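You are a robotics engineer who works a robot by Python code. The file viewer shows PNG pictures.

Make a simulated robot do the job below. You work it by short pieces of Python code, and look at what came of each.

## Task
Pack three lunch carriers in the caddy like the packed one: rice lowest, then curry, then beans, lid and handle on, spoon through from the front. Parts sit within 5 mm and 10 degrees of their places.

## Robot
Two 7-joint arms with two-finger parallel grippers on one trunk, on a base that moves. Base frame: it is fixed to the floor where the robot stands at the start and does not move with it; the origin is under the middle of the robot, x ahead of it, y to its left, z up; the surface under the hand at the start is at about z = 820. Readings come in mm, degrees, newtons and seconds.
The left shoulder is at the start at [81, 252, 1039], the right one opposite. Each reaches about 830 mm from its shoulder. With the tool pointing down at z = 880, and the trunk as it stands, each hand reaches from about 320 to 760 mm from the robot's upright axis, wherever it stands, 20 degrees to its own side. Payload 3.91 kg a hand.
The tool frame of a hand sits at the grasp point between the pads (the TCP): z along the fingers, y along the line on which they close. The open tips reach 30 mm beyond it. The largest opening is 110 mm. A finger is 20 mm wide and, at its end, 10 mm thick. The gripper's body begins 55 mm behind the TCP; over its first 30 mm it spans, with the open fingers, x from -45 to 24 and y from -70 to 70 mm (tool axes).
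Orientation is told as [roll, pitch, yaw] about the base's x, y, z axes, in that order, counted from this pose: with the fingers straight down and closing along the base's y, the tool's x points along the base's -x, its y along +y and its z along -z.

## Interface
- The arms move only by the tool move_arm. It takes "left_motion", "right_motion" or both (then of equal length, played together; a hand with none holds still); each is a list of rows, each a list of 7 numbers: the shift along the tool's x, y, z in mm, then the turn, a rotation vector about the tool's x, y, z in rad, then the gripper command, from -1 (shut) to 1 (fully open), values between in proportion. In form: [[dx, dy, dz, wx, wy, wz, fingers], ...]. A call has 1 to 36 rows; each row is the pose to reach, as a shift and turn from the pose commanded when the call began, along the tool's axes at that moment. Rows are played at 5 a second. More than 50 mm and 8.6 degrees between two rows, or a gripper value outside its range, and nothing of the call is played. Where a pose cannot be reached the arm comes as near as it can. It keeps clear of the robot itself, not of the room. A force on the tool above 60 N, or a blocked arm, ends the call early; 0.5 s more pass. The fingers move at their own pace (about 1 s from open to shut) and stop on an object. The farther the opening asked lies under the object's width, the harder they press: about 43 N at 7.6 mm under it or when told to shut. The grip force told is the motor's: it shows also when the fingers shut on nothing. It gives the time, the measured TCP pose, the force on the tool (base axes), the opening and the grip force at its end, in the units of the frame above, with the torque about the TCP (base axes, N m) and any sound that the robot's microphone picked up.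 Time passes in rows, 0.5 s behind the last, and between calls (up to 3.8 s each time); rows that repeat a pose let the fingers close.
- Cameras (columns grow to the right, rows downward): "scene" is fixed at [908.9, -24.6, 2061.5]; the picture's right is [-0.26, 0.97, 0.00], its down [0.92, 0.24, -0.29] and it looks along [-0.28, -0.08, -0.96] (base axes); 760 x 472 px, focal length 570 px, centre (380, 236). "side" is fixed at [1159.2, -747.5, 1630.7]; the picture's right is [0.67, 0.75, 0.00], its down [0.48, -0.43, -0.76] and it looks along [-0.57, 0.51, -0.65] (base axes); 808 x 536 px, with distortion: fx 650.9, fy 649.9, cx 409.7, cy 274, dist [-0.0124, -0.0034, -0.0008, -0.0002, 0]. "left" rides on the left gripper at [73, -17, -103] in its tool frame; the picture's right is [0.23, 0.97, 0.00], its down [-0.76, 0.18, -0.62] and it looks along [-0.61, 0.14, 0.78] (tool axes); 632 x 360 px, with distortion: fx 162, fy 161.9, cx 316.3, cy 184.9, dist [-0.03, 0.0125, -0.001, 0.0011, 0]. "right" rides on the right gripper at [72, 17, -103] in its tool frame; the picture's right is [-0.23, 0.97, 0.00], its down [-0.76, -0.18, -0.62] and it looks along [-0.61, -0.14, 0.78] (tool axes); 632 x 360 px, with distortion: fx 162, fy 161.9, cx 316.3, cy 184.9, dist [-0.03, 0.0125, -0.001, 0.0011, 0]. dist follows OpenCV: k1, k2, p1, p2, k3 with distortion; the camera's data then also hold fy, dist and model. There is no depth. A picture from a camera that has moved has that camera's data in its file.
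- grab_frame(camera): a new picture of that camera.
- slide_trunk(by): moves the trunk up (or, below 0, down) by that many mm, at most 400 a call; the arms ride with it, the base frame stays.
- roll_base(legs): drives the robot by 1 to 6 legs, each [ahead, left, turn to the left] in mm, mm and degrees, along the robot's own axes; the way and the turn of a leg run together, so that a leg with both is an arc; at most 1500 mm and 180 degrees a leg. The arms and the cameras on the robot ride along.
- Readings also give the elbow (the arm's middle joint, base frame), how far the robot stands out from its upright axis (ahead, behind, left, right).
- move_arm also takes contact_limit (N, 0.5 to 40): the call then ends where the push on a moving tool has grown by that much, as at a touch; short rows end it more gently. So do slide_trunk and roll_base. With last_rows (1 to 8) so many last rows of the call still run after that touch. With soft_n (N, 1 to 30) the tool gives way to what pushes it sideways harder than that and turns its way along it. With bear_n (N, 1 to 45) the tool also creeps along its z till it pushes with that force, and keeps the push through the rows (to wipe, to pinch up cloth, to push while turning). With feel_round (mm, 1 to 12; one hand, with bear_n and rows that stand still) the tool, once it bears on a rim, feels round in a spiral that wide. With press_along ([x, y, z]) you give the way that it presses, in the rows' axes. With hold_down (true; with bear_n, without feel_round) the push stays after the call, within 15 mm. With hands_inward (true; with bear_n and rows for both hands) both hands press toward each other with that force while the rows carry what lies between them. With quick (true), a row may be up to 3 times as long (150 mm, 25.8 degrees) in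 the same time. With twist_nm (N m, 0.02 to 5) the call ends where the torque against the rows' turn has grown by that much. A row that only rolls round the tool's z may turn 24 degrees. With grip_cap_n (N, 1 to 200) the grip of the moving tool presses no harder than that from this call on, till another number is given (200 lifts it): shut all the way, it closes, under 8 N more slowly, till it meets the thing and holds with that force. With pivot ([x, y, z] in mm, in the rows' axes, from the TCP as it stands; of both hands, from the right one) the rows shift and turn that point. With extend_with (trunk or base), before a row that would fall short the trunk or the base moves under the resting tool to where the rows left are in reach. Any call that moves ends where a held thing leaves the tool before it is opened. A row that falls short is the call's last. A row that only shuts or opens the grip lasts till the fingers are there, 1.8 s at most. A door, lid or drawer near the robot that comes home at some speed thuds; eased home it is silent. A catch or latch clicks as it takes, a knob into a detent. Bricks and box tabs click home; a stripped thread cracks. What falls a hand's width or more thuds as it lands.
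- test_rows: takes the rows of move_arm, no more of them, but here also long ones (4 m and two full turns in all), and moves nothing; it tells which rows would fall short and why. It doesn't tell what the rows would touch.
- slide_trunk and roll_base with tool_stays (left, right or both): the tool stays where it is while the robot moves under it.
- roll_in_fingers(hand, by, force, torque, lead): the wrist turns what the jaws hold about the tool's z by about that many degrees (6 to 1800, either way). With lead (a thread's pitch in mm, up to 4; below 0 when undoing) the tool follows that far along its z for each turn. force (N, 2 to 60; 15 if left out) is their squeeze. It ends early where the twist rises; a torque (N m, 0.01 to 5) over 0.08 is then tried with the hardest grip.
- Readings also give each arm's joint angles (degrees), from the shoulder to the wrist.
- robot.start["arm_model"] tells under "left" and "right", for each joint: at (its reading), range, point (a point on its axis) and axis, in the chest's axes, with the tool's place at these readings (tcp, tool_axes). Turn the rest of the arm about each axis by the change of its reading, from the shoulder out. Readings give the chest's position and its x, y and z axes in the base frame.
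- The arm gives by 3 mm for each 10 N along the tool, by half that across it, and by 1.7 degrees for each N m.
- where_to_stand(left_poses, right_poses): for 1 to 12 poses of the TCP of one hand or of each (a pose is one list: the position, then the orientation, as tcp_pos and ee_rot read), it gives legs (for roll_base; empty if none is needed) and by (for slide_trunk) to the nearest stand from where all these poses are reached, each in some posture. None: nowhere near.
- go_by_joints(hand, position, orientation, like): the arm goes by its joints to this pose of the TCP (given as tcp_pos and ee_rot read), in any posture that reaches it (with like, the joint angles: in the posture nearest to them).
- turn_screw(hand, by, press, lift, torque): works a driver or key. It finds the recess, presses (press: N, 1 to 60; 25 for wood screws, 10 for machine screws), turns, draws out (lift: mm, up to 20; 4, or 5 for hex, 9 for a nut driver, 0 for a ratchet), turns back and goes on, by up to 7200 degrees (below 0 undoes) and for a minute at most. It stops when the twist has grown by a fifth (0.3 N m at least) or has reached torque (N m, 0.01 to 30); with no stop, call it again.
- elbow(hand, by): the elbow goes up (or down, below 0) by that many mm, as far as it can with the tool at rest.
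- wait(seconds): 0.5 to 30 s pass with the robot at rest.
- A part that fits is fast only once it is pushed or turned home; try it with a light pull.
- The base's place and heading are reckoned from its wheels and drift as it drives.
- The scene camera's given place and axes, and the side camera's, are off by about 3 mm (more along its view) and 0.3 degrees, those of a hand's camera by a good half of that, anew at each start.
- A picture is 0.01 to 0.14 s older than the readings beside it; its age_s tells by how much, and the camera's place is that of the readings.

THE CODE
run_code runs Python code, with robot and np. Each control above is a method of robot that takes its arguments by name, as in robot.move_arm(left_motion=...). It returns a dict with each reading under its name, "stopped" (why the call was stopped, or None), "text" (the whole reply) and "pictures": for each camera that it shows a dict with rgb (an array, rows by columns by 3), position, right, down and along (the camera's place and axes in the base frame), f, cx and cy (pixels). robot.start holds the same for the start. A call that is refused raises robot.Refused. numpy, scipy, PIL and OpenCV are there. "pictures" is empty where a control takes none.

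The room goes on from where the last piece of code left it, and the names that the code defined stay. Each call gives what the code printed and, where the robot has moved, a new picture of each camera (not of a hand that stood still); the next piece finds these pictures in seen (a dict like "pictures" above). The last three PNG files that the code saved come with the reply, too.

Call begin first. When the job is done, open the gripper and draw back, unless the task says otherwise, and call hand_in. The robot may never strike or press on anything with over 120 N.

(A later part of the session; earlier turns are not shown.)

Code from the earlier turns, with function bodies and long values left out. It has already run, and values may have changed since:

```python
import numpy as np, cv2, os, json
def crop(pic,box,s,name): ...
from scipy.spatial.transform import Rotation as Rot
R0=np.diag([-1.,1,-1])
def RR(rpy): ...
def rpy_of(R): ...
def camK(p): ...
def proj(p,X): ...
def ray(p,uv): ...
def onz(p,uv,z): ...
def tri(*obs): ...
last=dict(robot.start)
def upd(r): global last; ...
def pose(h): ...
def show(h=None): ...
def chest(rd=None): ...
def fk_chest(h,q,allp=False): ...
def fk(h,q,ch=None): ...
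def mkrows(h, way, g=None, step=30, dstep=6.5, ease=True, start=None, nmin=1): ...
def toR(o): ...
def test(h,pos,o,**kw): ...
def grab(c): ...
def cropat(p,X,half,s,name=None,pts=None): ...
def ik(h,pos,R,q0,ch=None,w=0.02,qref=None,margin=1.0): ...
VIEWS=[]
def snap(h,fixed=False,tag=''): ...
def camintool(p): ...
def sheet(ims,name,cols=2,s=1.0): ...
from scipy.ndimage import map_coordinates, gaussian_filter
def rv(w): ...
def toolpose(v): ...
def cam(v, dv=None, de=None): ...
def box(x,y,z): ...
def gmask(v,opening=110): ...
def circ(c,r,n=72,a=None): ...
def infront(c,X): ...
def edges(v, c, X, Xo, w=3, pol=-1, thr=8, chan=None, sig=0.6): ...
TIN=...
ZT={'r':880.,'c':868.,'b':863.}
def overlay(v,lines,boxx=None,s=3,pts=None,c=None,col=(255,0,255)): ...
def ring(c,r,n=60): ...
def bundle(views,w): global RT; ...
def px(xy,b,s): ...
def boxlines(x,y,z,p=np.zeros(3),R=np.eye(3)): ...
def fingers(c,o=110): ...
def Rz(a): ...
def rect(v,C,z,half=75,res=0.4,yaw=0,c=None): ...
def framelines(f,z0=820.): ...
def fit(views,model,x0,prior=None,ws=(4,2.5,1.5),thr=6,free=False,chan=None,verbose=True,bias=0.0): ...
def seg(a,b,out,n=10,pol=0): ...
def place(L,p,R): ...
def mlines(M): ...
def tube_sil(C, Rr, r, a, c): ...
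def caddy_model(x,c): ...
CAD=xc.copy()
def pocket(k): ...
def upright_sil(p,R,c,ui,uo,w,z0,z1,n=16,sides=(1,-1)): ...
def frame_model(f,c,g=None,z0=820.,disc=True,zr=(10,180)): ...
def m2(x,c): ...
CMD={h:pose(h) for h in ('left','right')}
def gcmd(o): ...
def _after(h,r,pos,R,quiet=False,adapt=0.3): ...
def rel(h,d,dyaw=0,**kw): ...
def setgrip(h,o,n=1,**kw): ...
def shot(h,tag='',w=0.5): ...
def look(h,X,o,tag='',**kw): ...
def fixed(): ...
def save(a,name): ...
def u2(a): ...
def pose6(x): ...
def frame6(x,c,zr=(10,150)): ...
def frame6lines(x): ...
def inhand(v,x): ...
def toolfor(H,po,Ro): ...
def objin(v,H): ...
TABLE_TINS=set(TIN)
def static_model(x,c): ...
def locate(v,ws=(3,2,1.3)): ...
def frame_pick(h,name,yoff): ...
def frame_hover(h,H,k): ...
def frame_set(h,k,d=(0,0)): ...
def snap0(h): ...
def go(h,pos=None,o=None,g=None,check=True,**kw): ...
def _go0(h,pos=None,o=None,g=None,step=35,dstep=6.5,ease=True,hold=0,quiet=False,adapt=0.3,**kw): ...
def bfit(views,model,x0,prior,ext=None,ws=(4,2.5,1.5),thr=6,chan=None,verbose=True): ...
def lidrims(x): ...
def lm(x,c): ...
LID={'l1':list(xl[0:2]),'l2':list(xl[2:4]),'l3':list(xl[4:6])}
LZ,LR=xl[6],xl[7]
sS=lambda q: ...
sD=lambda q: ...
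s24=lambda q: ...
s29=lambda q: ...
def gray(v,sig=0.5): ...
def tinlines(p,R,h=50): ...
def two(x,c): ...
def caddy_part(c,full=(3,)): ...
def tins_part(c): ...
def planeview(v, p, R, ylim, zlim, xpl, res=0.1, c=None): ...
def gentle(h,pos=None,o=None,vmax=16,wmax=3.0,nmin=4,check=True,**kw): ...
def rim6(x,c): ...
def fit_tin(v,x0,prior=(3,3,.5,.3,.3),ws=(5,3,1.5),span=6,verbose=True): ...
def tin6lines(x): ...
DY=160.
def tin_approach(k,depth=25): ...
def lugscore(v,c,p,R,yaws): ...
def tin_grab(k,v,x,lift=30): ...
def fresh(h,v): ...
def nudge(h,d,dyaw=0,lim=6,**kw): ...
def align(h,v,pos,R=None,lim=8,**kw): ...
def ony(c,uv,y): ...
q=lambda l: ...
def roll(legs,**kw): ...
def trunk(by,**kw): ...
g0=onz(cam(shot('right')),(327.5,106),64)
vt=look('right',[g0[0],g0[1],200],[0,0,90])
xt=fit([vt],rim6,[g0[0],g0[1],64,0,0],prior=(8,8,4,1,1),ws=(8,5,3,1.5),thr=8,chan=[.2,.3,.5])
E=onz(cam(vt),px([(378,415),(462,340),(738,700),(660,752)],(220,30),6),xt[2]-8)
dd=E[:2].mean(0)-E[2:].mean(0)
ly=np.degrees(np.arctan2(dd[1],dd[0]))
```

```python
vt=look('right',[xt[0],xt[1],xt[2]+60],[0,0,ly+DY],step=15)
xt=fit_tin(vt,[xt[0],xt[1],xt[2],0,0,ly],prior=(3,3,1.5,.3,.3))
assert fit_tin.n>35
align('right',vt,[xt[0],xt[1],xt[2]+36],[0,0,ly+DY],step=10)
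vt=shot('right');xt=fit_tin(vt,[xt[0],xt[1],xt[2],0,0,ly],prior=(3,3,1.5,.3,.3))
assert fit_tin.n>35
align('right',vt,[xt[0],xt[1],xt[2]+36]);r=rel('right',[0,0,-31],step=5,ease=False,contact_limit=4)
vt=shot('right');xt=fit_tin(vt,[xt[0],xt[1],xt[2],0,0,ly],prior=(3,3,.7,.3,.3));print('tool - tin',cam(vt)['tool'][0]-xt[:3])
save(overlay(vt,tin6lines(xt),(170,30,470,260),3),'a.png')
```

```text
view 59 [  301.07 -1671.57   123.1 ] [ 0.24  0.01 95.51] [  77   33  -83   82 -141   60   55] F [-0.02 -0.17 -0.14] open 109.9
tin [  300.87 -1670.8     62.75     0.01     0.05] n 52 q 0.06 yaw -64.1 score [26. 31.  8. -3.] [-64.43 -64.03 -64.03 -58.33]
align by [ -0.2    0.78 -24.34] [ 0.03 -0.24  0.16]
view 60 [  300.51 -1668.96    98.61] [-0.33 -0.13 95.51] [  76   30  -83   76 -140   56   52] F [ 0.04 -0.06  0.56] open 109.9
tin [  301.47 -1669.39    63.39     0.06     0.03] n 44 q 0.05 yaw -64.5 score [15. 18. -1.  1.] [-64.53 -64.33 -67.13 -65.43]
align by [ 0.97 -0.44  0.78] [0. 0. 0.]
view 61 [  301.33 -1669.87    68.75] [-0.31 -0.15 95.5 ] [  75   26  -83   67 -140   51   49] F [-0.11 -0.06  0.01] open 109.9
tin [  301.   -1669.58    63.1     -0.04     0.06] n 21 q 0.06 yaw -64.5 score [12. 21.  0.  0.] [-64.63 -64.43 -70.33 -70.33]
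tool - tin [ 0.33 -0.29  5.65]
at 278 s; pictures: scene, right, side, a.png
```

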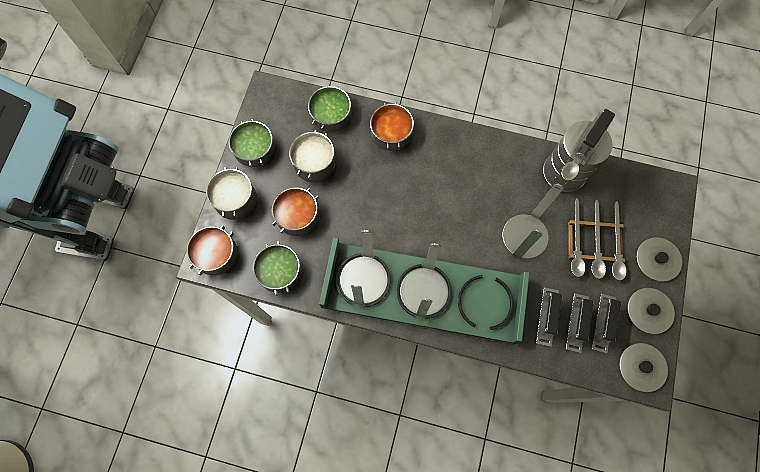

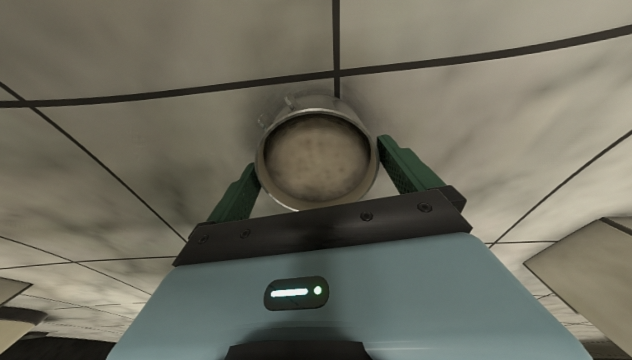

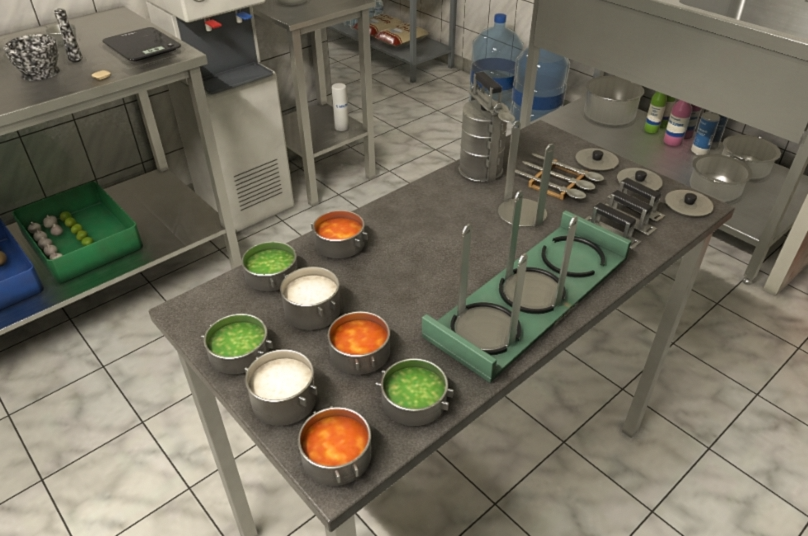

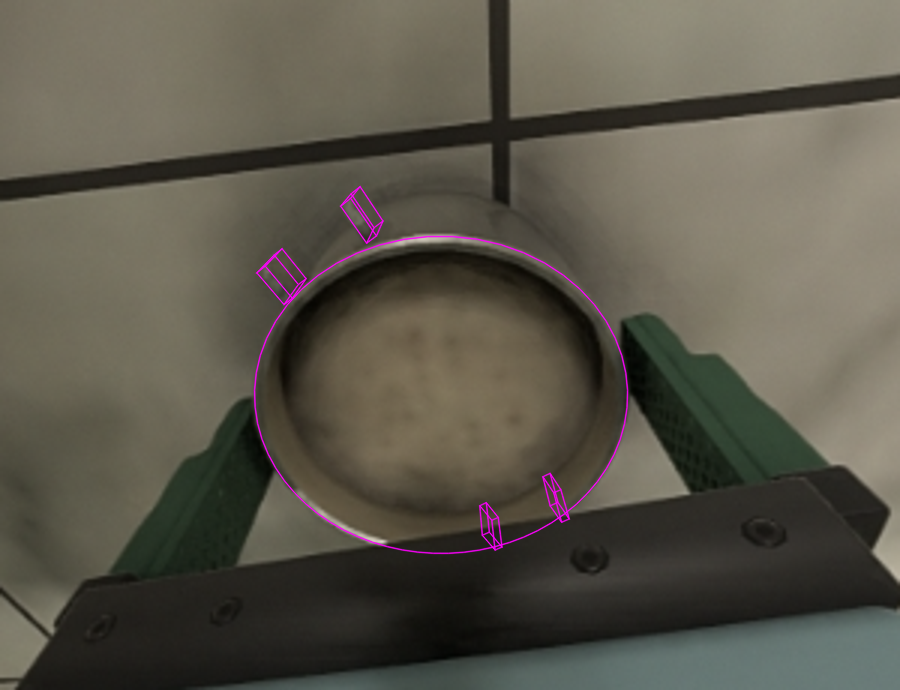

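```python
def tin_grab(k,v,x,lift=30):
    h='right';fresh(h,v);p=cam(v)['tool'][0];d=x[:2]-p[:2]
    if np.linalg.norm(d)>0.8: nudge(h,[*d,0],lim=3)
    dz=p[2]-x[2]
    setgrip(h,104);setgrip(h,0,2,grip_cap_n=20);setgrip(h,0,2,grip_cap_n=200);show(h)
    assert 95<last['right_opening']<102,'no tin in hand'
    TABLE_TINS.discard(k)
    gentle(h,CMD[h][0]+[0,0,lift],vmax=6)
    v=shot(h);p=cam(v)['tool'][0]
    x=fit_tin(v,[p[0],p[1],p[2]-dz,0,0,x[5]],prior=(3,3,1.0,1,1));save(overlay(v,tin6lines(x),(170,30,470,260),3),'c.png')
    H=inhand(v,x);print('H',H[0],Rot.from_matrix(H[1]@R0).as_euler('xyz',degrees=True));show(h)
    return H
HT=tin_grab('rice1',vt,xt)
```

```text
right pos [  300.2 -1670.3    68.8] rot [-0.4 -0.2 95.5] F [0.  0.1 0. ] T [0.01, 0.04, -0.02] open 100.3 gf 41.4 q [75, 26, -83, 67, -140, 52, 49]
view 62 [  301.38 -1669.96    97.96] [-0.35 -0.12 95.51] [  76   30  -82   76 -141   56   52] F [ 0.14  0.13 -3.14] open 100.2
tin [  301.61 -1669.62    92.12    -0.22     0.09] n 21 q 0.11 yaw -64.6 score [14. 25.  0.  0.] [-64.83 -64.53 -70.53 -70.53]
H [-0.31 -0.23  5.85] [  0.55  -0.16 160.14]
right pos [  300.3 -1669.8    97.9] rot [-0.4 -0.2 95.5] F [ 1.  -0.2 -4.1] T [-0.02, 0.04, 0.0] open 100.2 gf 41.7 q [76, 30, -82, 76, -141, 56, 52]
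at 282 s; pictures: scene, right, side, c.png
```

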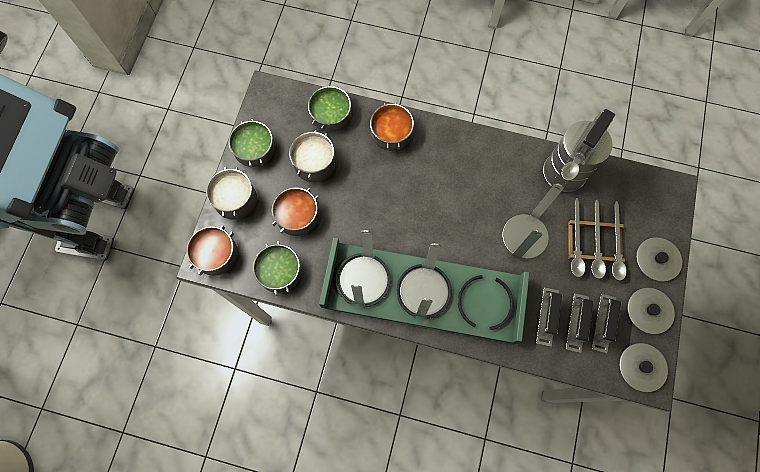

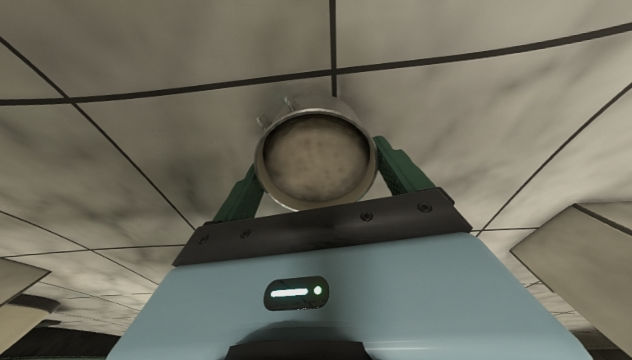

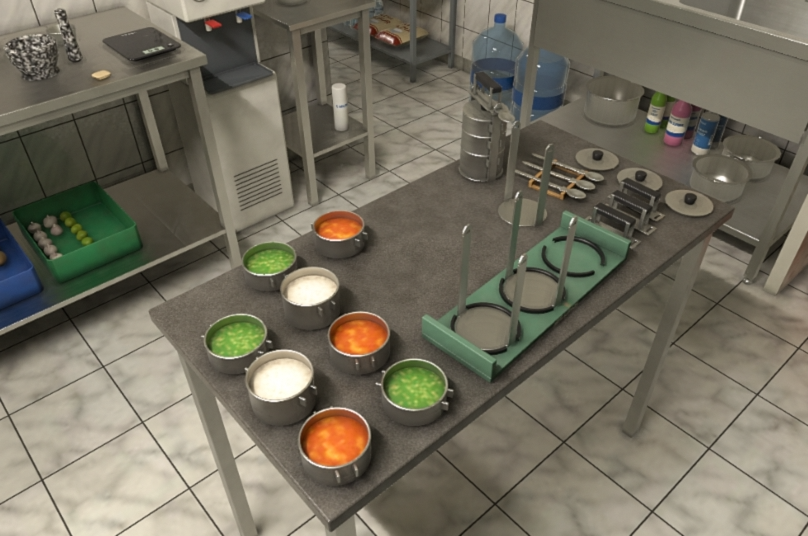

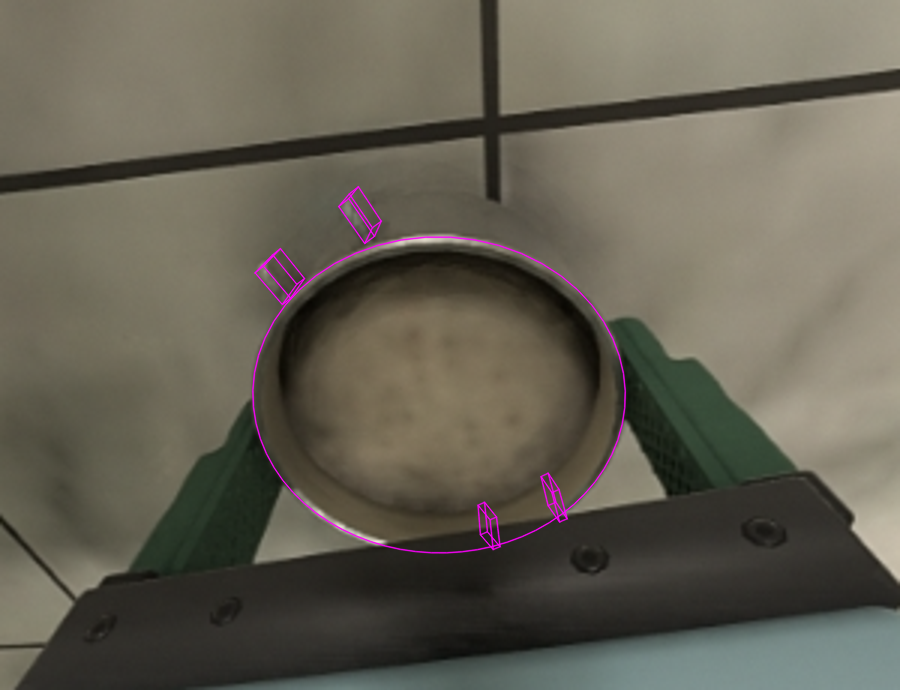

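```python
gentle('right',[318,-1725,470],[0,0,90]);print(last['stands out'])
for d in (110,110,110,105):
    r=trunk(d)
    if r['stopped'] or r['stands out'][2]>545 or r['stands out'][3]>590: break
show()
```

```text
[600.0, 308.0, 519.0, 531.0]
trunk [-110.0, 404.0] chest [500.3, -1342.4, 855.3] [-0.0068, -0.7151, -0.699] out [600.0, 321.0, 511.0, 515.0] None [679.3, -1729.8, 625.2] [317.3, -1724.3, 577.7]
trunk [-220.0, 294.0] chest [500.9, -1307.6, 973.7] [-0.0076, -0.7895, -0.6137] out [600.0, 323.0, 496.0, 503.0] None [680.2, -1729.3, 735.2] [316.8, -1724.3, 688.3]
trunk [-330.0, 184.0] chest [501.2, -1287.4, 1076.9] [-0.0081, -0.8472, -0.5312] out [600.0, 311.0, 488.0, 498.0] None [679.5, -1730.0, 845.9] [317.3, -1724.8, 798.7]
trunk [-435.0, 79.0] chest [500.4, -1261.6, 1183.6] [-0.0089, -0.9221, -0.3869] out [600.0, 280.0, 477.0, 494.0] None [679.6, -1729.1, 949.3] [317.1, -1723.8, 902.5]
left pos [  679.6 -1729.1   949.3] rot [  0.1   0.1 -90.4] F [-0.4 -0.5 -0.9] T [0.0, 0.01, -0.01] open 110.0 gf 0.0 q [79, 30, -49, 101, 63, -115, 54]
right pos [  317.1 -1723.8   902.5] rot [-0.1  0.2 90. ] F [-0.9 -0.1 -3.6] T [-0.03, 0.03, -0.01] open 100.2 gf 41.3 q [82, 34, -62, 100, -114, 103, 56]
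at 298 s; pictures: scene, right, left, side
```

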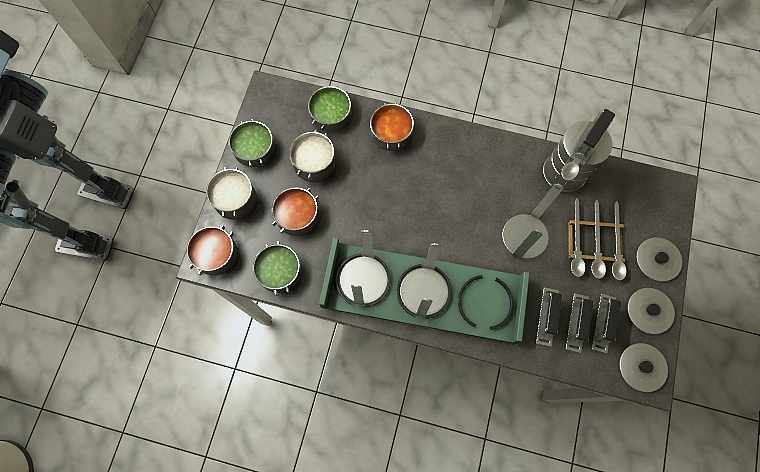

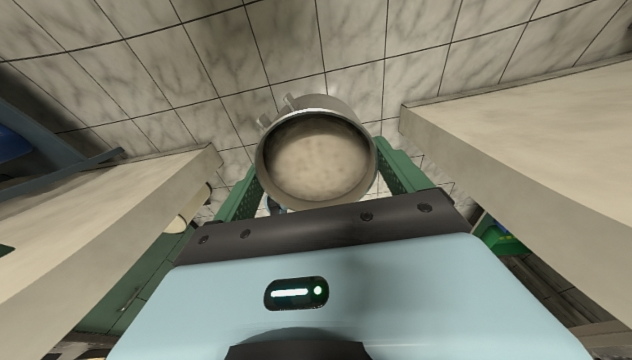

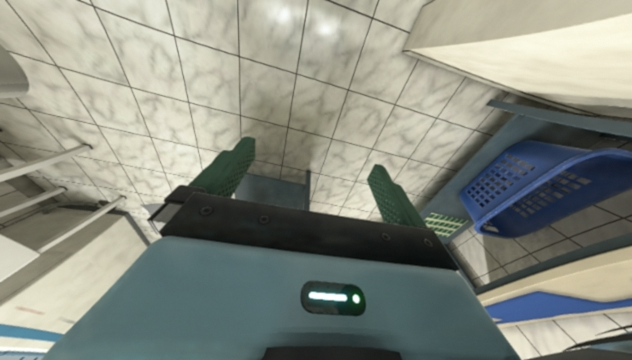

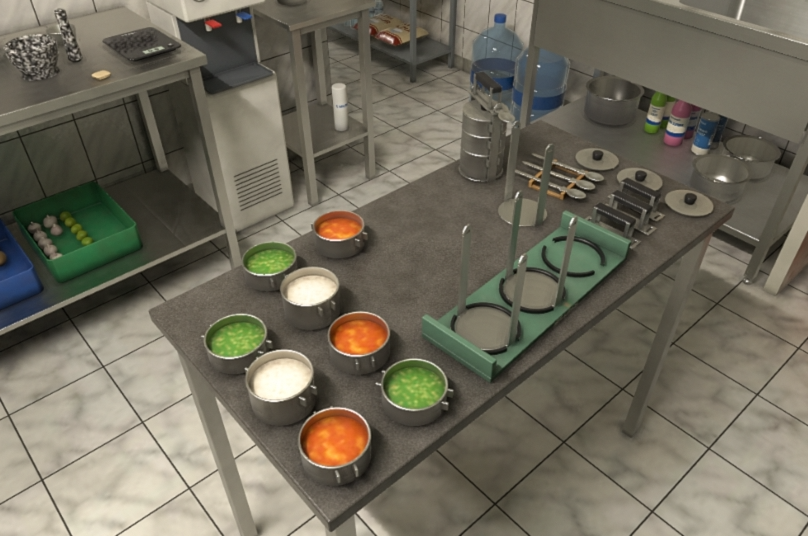

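```python
r=roll([[-215,-15,0]])
bx,by,bh=last['robot x, y, heading']
def rob(a,l,z):
    bx,by,bh=last['robot x, y, heading'];return np.array([bx,by,0])+Rz(bh)@[a,l,z]
gentle('right',rob(480,-190,1160),[0,0,bh+170]);print(last['stands out'])
go('left',rob(480,190,1160),[0,0,bh]);print(last['stands out'])
gentle('right',rob(430,-190,1160));go('left',rob(430,190,1160))
show();print(last['stands out'],last['left_elbow'],last['right_elbow'])
```

```text
base [488.7, -1017.2, -91.0] stopped None out [600.0, 280.0, 477.0, 494.0]
[578.0, 280.0, 477.0, 507.0]
[578.0, 280.0, 504.0, 506.0]
left pos [  670.8 -1449.7  1160.2] rot [  0.1   0.  -90.8] F [-0.2  0.4  0.9] T [0.01, 0.01, 0.0] open 110.0 gf 0.1 q [126, 42, -76, 109, 107, -108, 71]
right pos [  289.2 -1443.3  1160.4] rot [-0.2  0.1 78.7] F [-0.8 -0.6 -3.4] T [-0.02, -0.02, -0.03] open 100.2 gf 41.3 q [132, 43, -84, 109, -70, 103, 79]
[527.0, 280.0, 525.0, 525.0] [937.7, -1331.3, 1249.4] [23.3, -1305.4, 1271.3]
at 310 s; pictures: scene, right, left, side
```

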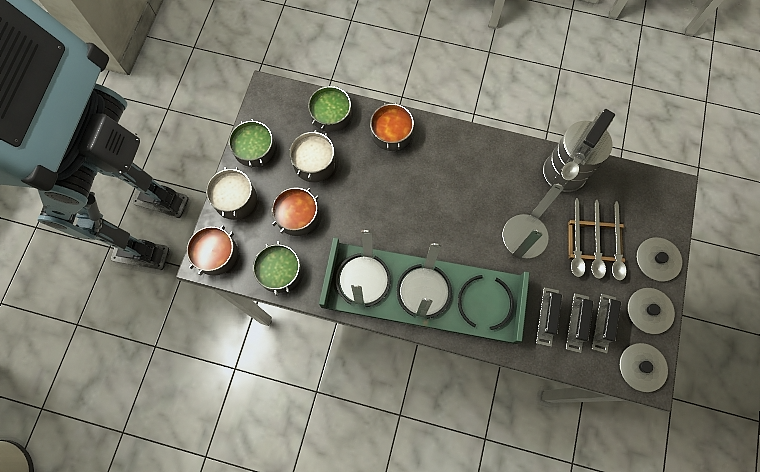

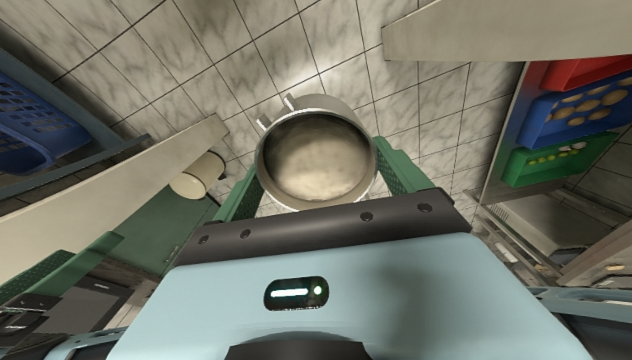

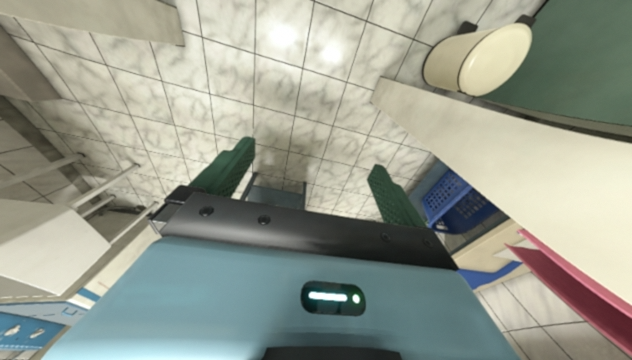

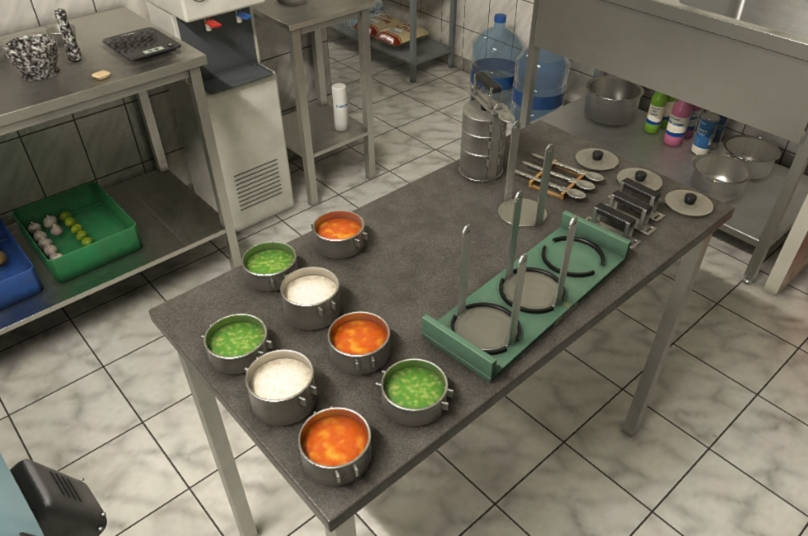

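```python
r=roll([[0,0,91]])
if not r['stopped']: r=roll([[-240,70,0],[-250,50,0]])
if not r['stopped']: r=roll([[-120,110,0]])
show('right')
```

```text
base [485.5, -1013.1, -1.7] stopped None out [527.0, 280.0, 525.0, 524.0]
base [6.0, -882.3, -1.3] stopped None out [526.0, 280.0, 525.0, 524.0]
base [-103.6, -776.3, -1.8] stopped None out [528.0, 280.0, 525.0, 525.0]
right pos [ 320.5 -976.2 1162. ] rot [ -0.2   0.2 168. ] F [-0.5 -0.2 -3.4] T [0.0, 0.01, 0.0] open 100.2 gf 41.5 q [132, 43, -84, 109, -70, 103, 79]
at 320 s; pictures: scene, right, left, side
```

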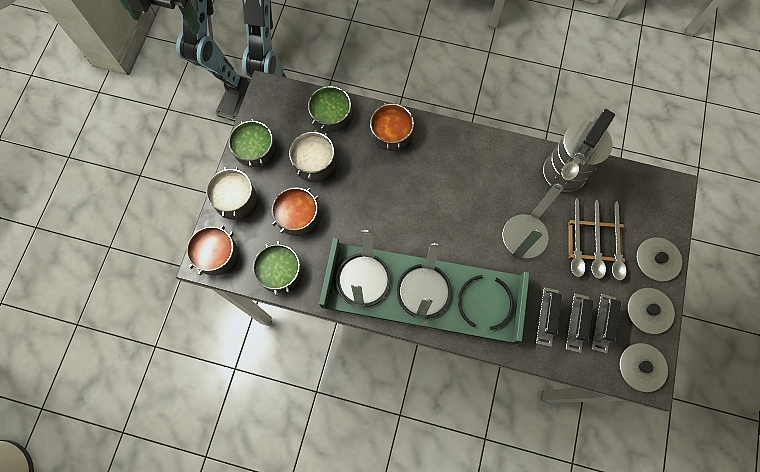

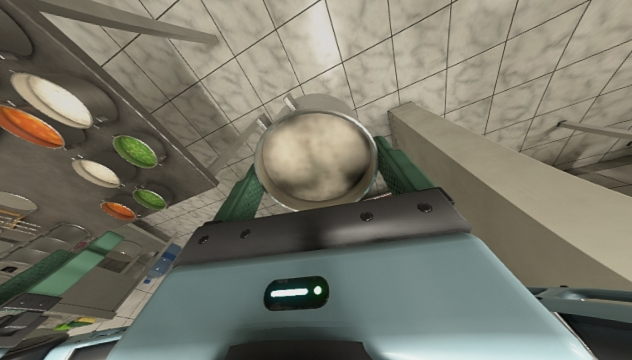

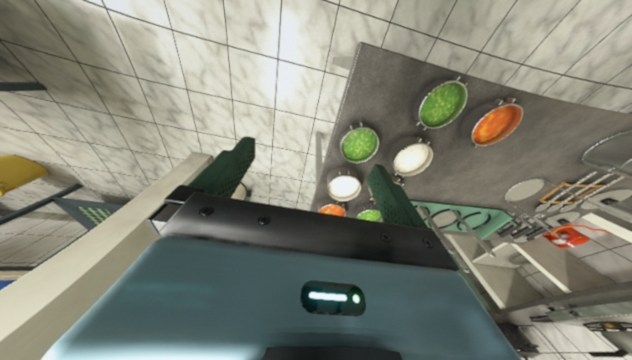

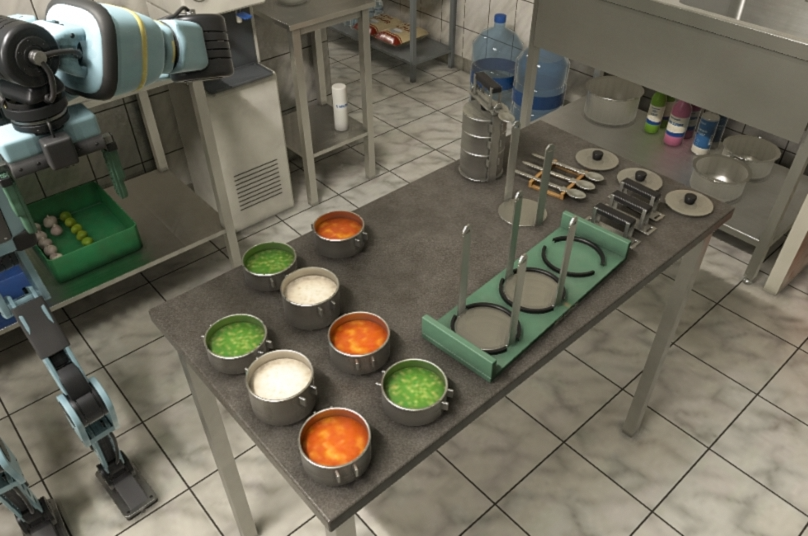

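```python
r=roll([[-50,0,0],[-10,700,1.8]])
ODO=[0.0,np.zeros(3)]
def tomap(X): return Rz(ODO[0])@np.array(X,float)+ODO[1]
RAW=None
def upd(r):
    global last,RAW
    RAW=r;m=dict(r);R=Rz(ODO[0])
    for h in ('left','right'):
        m[h+'_tcp_pos']=tomap(r[h+'_tcp_pos']);m[h+'_elbow']=tomap(r[h+'_elbow'])
        e=np.array(r[h+'_ee_rot'],float);e[2]=(e[2]+ODO[0]+180)%360-180;m[h+'_ee_rot']=e
    m['chest position']=tomap(r['chest position']);m['chest axes']=np.array(r['chest axes'])@R.T
    b=r['robot x, y, heading'];p=tomap([b[0],b[1],0]);m['robot x, y, heading']=np.array([p[0],p[1],b[2]+ODO[0]])
    last=m;return m
def snap(h,fixed=False,tag=''):
    r=robot.grab_frame(camera=h);p=dict(r['pictures'][h]);p['cam']=h;p['tag']=tag;R=Rz(ODO[0])
    p['position']=tomap(p['position'])
    for k in ('right','down','along'): p[k]=R@p[k]
    p['tcp']=np.array(last[h+'_tcp_pos']);p['Rt']=RR(last[h+'_ee_rot']);p['q']=list(last[h+'_joint angles']);p['chest']=chest()
    VIEWS.append(p);return p
def shift_map(dyaw,about,d,views=()):
    # correct the readings by a turn dyaw about a point and a shift d
    R=Rz(dyaw);a=np.array([about[0],about[1],0.]);t=a-R@a+[d[0],d[1],0]
    ODO[0]+=dyaw;ODO[1]=R@ODO[1]+t;upd(RAW)
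    for h in CMD: CMD[h]=(R@CMD[h][0]+t,R@CMD[h][1])
    for v in views:
        v['position']=R@v['position']+t;v['tcp']=R@v['tcp']+t;v['Rt']=R@v['Rt'];v['chest']=(R@v['chest'][0]+t,R@v['chest'][1])
        for k in ('right','down','along'): v[k]=R@v[k]
        v.pop('tp',None);v.pop('dv',None)
    print('ODO',round(ODO[0],2),ODO[1],'base',last['robot x, y, heading'])
upd(robot.wait(seconds=0.5))
vl=shot('left');vr=shot('right')
def allmap(c):
    L=mlines(caddy_model(CAD,c))+[ring([*TIN[k],ZT[k[0]]],50) for k in TABLE_TINS]+[ring([*p,LZ],LR) for p in LID.values()]
    return L
sheet([overlay(w,allmap(cam(w)),(0,0,632,240),2.5) for w in (vl,vr)],'a.png',1)
```

```text
base [-149.8, -100.2, -0.6] stopped None out [527.0, 280.0, 526.0, 523.0]
view 63 [ 282.03   86.04 1160.34] [ 0.08 -0.04 -0.58] [ 126   42  -76  109  107 -108   71] F [ 0.08 -0.09 -0.03] open 110.0
view 64 [ 278.03 -295.1  1161.34] [ -0.19   0.24 169.1 ] [132  43 -84 109 -70 103  79] F [-0.15  0.04 -3.91] open 100.2
at 328 s; pictures: scene, right, left, side, a.png
```

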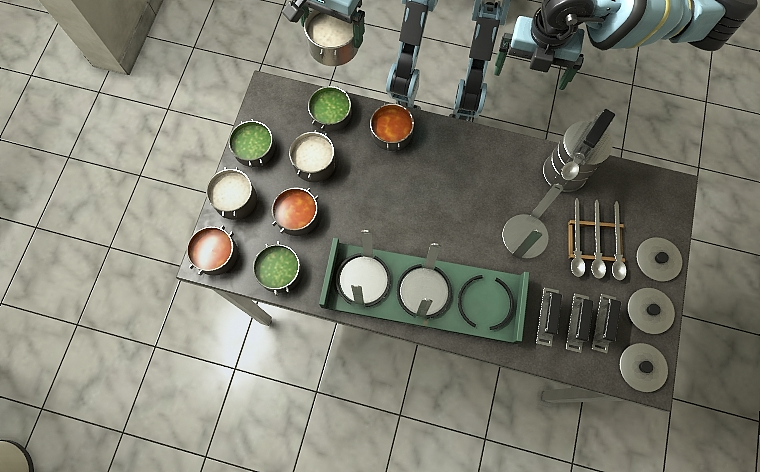

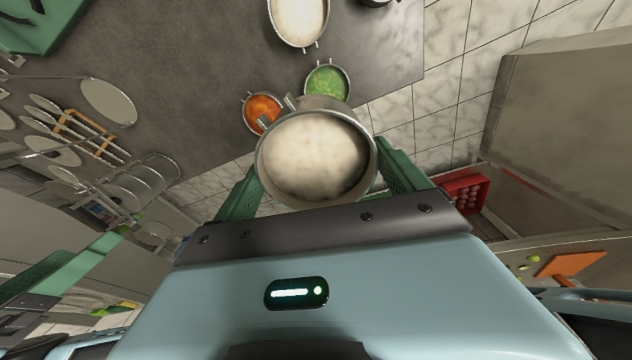

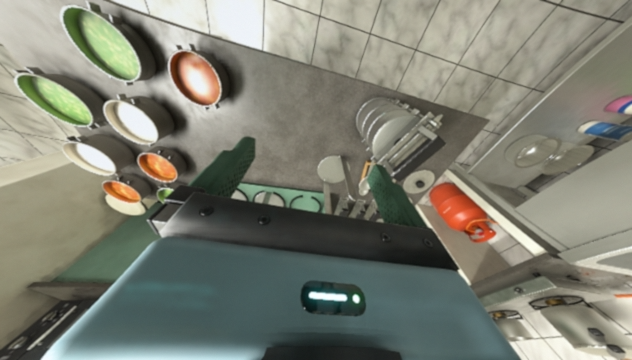

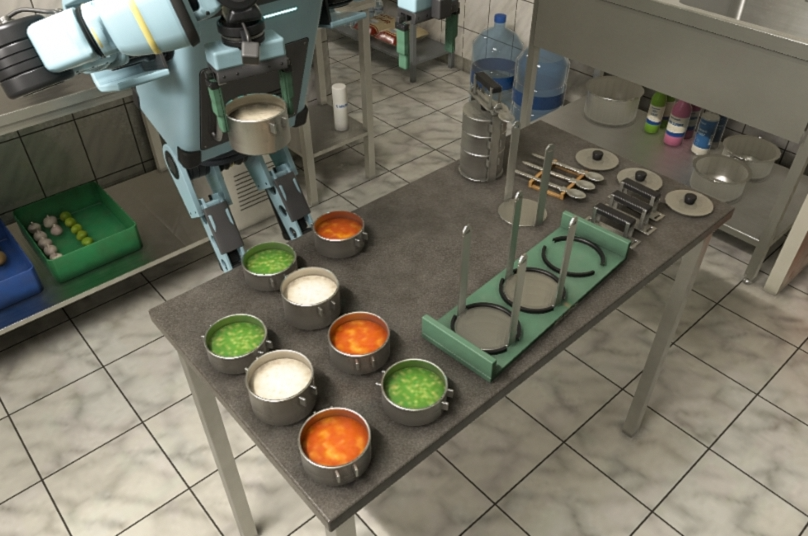

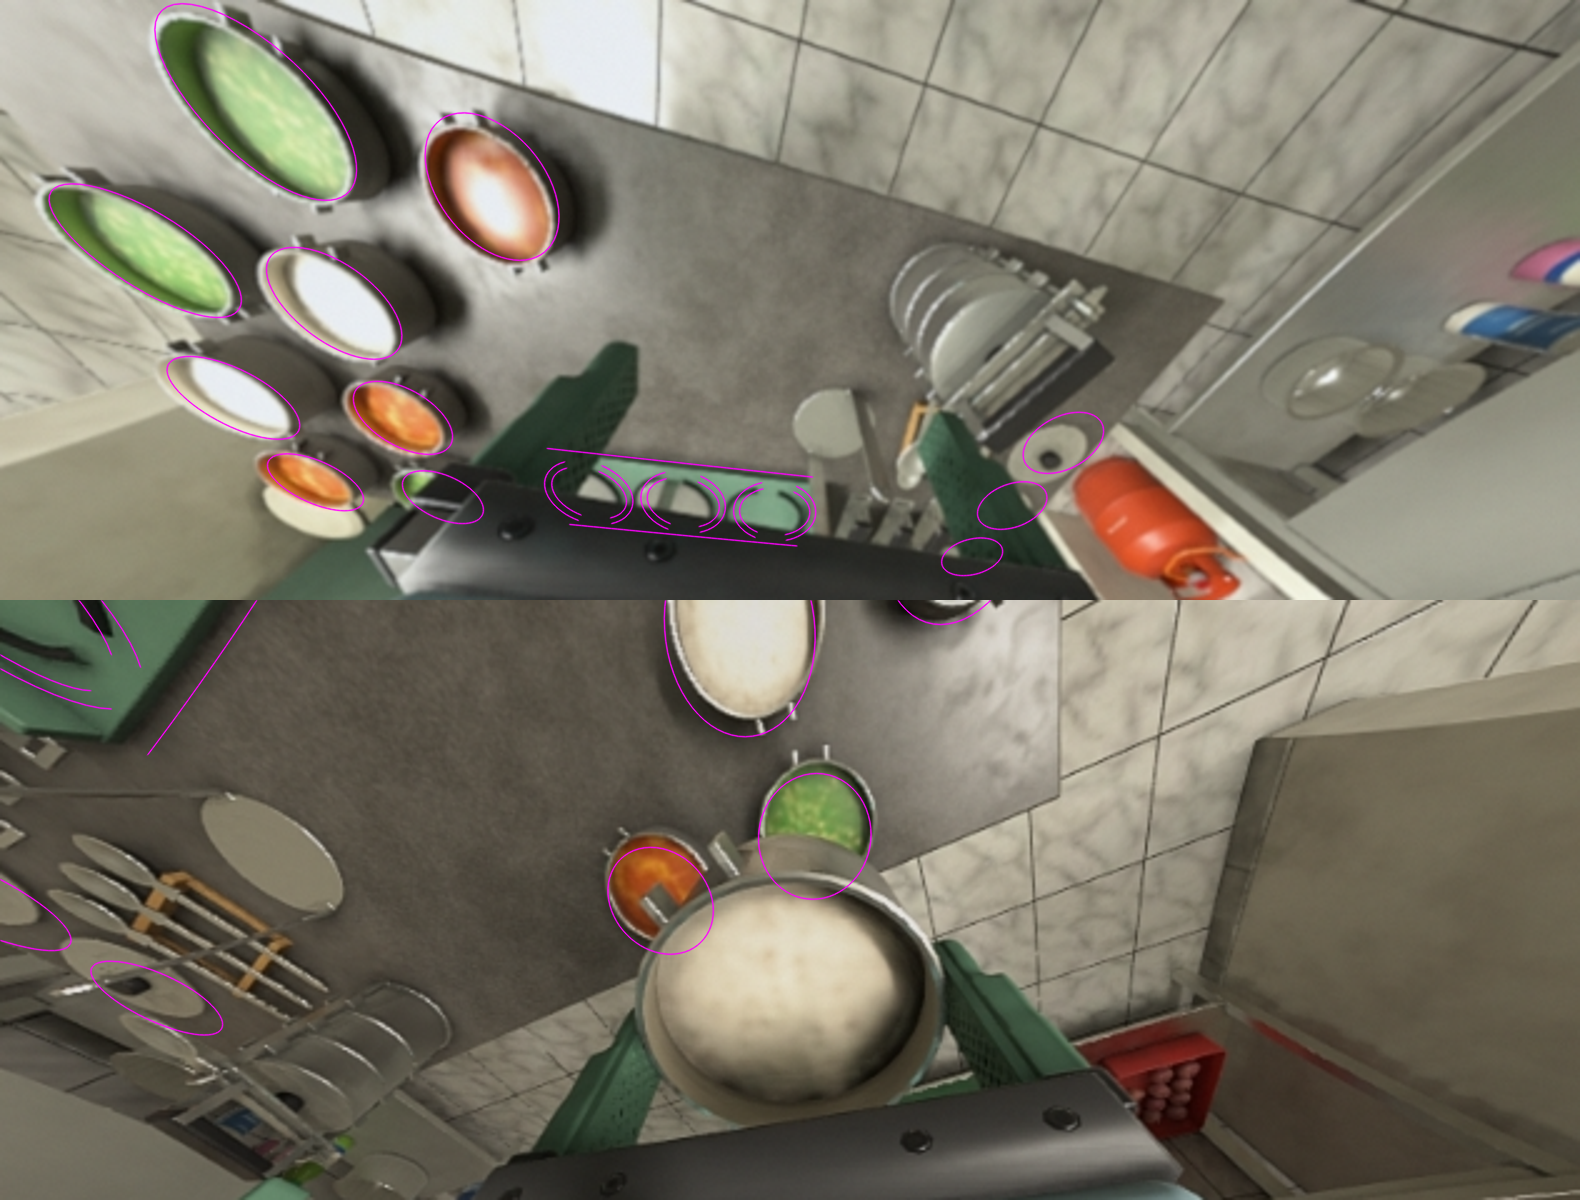

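```python
TABLE_LIDS=set(LID);EMPTY=[3]
def map_model(c,maxd=520):
    L=caddy_part(c,tuple(EMPTY))
    for k in sorted(TABLE_TINS):
        C=[*TIN[k],ZT[k[0]]]
        if np.linalg.norm(c['position']-C)<maxd: L.append((circ(C,50.3,48),circ(C,51.3,48),-1))
    for k in sorted(TABLE_LIDS):
        C=[*LID[k],LZ]
        if np.linalg.norm(c['position']-C)<maxd: L.append((circ(C,LR,48),circ(C,LR+1,48),-1))
    return L+EXTRA(c)
EXTRA=lambda c:[]
def heldmask(v,pts):
    m=gmask(v);uv=proj(cam(v),pts);cv2.fillConvexPoly(m,cv2.convexHull(np.round(uv).astype(np.int32)),1);v['mask']=cv2.dilate(m,np.ones((5,5),np.uint8))
def tinmask(v,H,h=64):
    p,R=pose6(objin(v,H));heldmask(v,p+np.r_[circ([0,0,0],51,24),circ([0,0,-h],51,24),box([-59,59],[-15,15],[-7,-23])]@R.T)
def reloc(views,rng=(30,2.0),apply=True):
    about=np.array([*last['robot x, y, heading'][:2],0.])
    def moved(L,y):
        R=Rz(y[2]);return place(L,about-R@about+[y[0],y[1],0],R)
    best=None;pre=[]
    for w in views:
        c=cam(w);M=map_model(c);g=gaussian_filter(w['rgb'].astype(float).mean(2),1.2)
        if 'mask' not in w: w['mask']=gmask(w)
        X=np.concatenate([m[0] for m in M]);Xo=np.concatenate([m[1] for m in M]);pol=np.concatenate([np.full(len(m[0]),m[2] or 0) for m in M])
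        pre.append((w,c,np.gradient(g),X,Xo,pol))
    def score(y):
        R=Rz(y[2]);t=about-R@about+[y[0],y[1],0];s=0
        for w,c,(gy,gx),X,Xo,pol in pre:
            A=X@R.T+t;uv=proj(c,A);n=proj(c,Xo@R.T+t)-uv;n/=np.linalg.norm(n,axis=1)[:,None]+1e-9
            ok=infront(c,A)&(uv[:,0]>2)&(uv[:,0]<629)&(uv[:,1]>2)&(uv[:,1]<357);i=uv[ok].round().astype(int)
            val=(gx[i[:,1],i[:,0]]*n[ok,0]+gy[i[:,1],i[:,0]]*n[ok,1])*pol[ok];s+=np.clip(val,-12,12)[w['mask'][i[:,1],i[:,0]]==0].sum()
        return s
    # grid about the middle of the work so that shift and turn decouple
    mid=np.array([500.,0,0])-about
    cand=[]
    for a in np.arange(-rng[1],rng[1]+.01,0.5):
        off=mid-Rz(a)@mid
        for dx in np.arange(-rng[0],rng[0]+.1,3):
            for dy in np.arange(-rng[0],rng[0]+.1,3):
                y=[dx+off[0],dy+off[1],a];cand.append((score(y),y))
    cand.sort(key=lambda t:-t[0]);y0=cand[0][1];print('coarse',np.array(y0),round(cand[0][0]),'median',round(cand[len(cand)//2][0]))
    y=bfit(views,lambda y,c:moved(map_model(c),y),y0,[8,8,1],ws=(3,2,1.3),thr=8,verbose=False);print('map seen at',y)
    if apply:
        d=-Rz(-y[2])@[y[0],y[1],0];shift_map(-y[2],about,d,views)
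    return y
tinmask(vr,HT)
y=reloc([vl,vr])
sheet([overlay(w,allmap(cam(w)),(0,0,632,240),2.5) for w in (vl,vr)],'a.png',1)
```

```text
coarse [10.35 -0.64 -1.  ] 1356 median 52
map seen at [11.03  2.08 -1.08]
ODO 1.08 [-12.92   0.53   0.  ] base [-160.79 -102.69    0.48]
at 328 s; pictures: a.png
```

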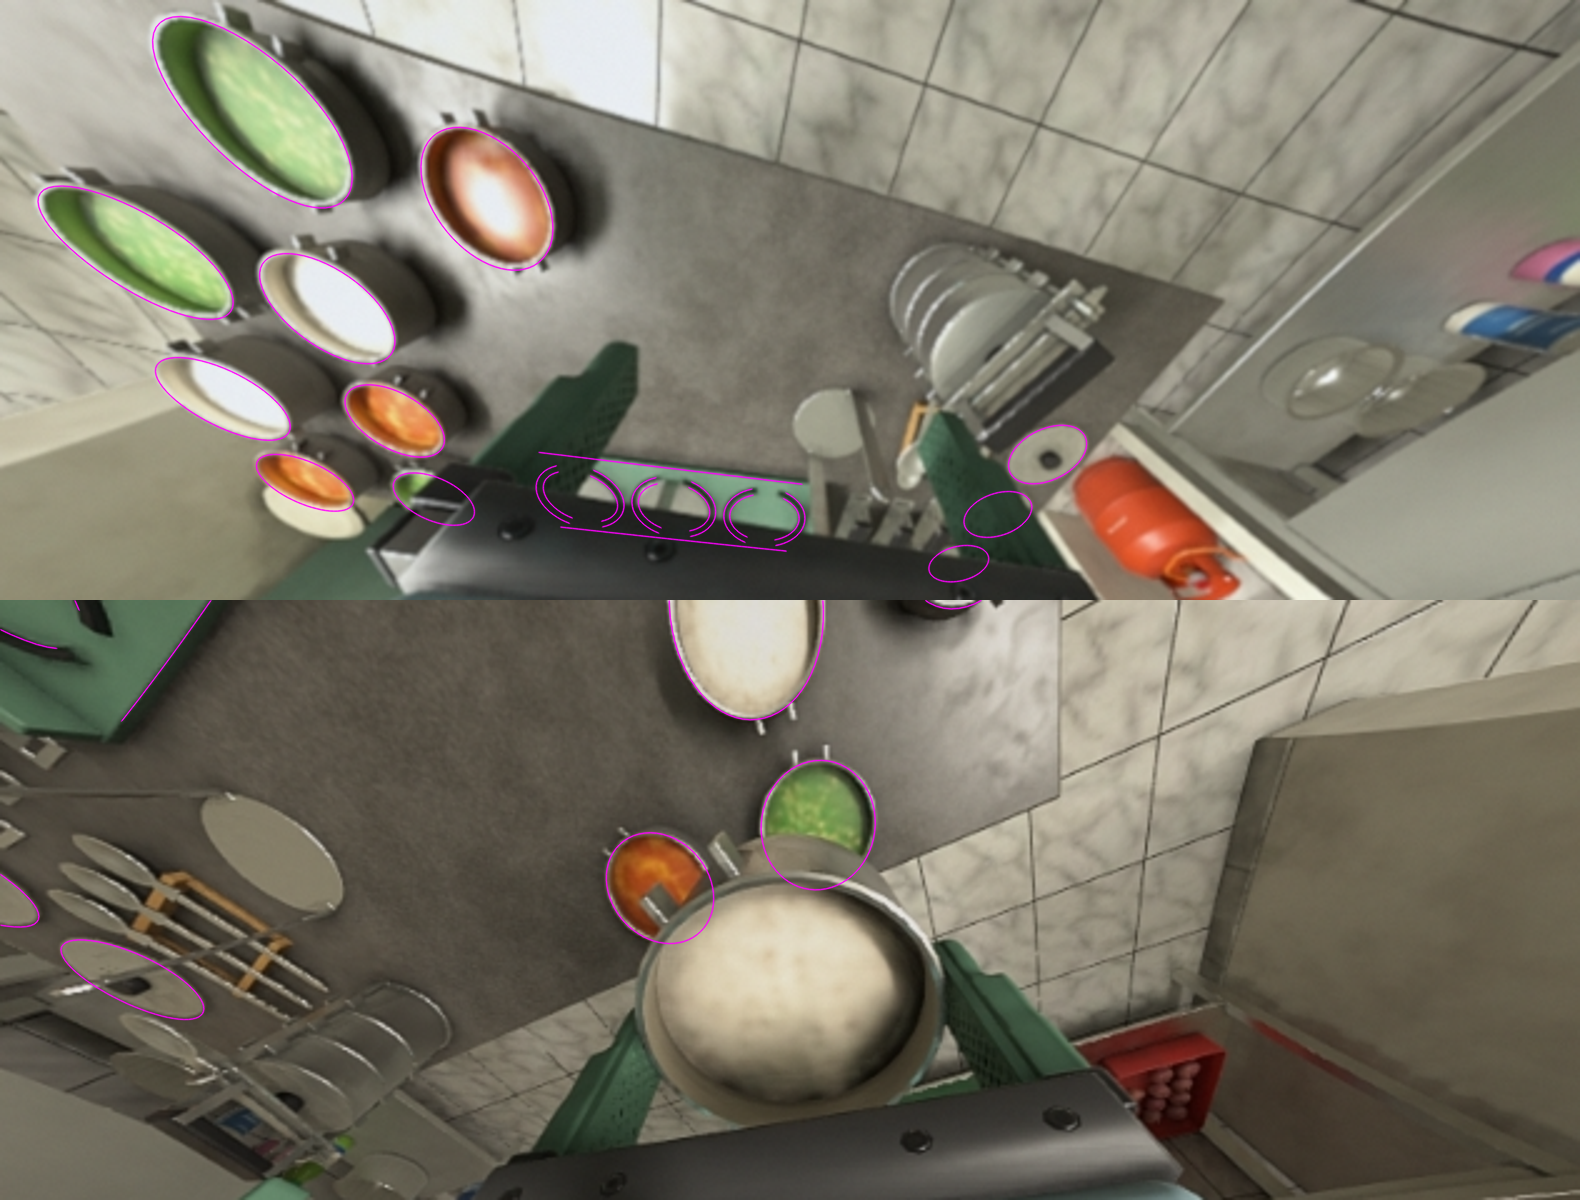

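```python
def roll_to(x,y,hd=None,**kw):
    b=last['robot x, y, heading'];d=Rz(-b[2])@[x-b[0],y-b[1],0]
    return roll([[float(d[0]),float(d[1]),0.0 if hd is None else float(hd-b[2])]],**kw)
roll_to(0,-5)
go('left',[520,300,1140],[0,0,-10]);vl=shot('left')
gentle('right',[560,-250,1130],[0,0,165]);vr=shot('right');tinmask(vr,HT)
y=reloc([vl,vr],rng=(12,1.5))
sheet([overlay(w,allmap(cam(w)),(0,0,632,240),2.5) for w in (vl,vr)],'a.png',1)
print(test('right',[657,-128,1108],[0,0,165]))
```

```text
base [-2.18 -6.47  0.28] stopped None out [527.0, 280.0, 525.0, 525.0]
view 65 [ 519.22  300.18 1140.46] [ -0.18   0.06 -10.12] [ 126   48  -85   89   99 -106   32] F [ 0.22 -0.18 -0.21] open 110.0
view 66 [ 560.4  -250.92 1130.47] [  0.04  -0.01 165.03] [125  38 -87  81 -81 102  59] F [ 0.05 -0.23 -3.85] open 100.2
coarse [-3. -3.  0.] 4210 median 512
map seen at [-2.43 -1.36 -0.08]
ODO 1.16 [-10.5    1.87   0.  ] base [ 0.44 -5.01  0.36]
every row is in reach
at 336 s; pictures: scene, right, left, side, a.png
```

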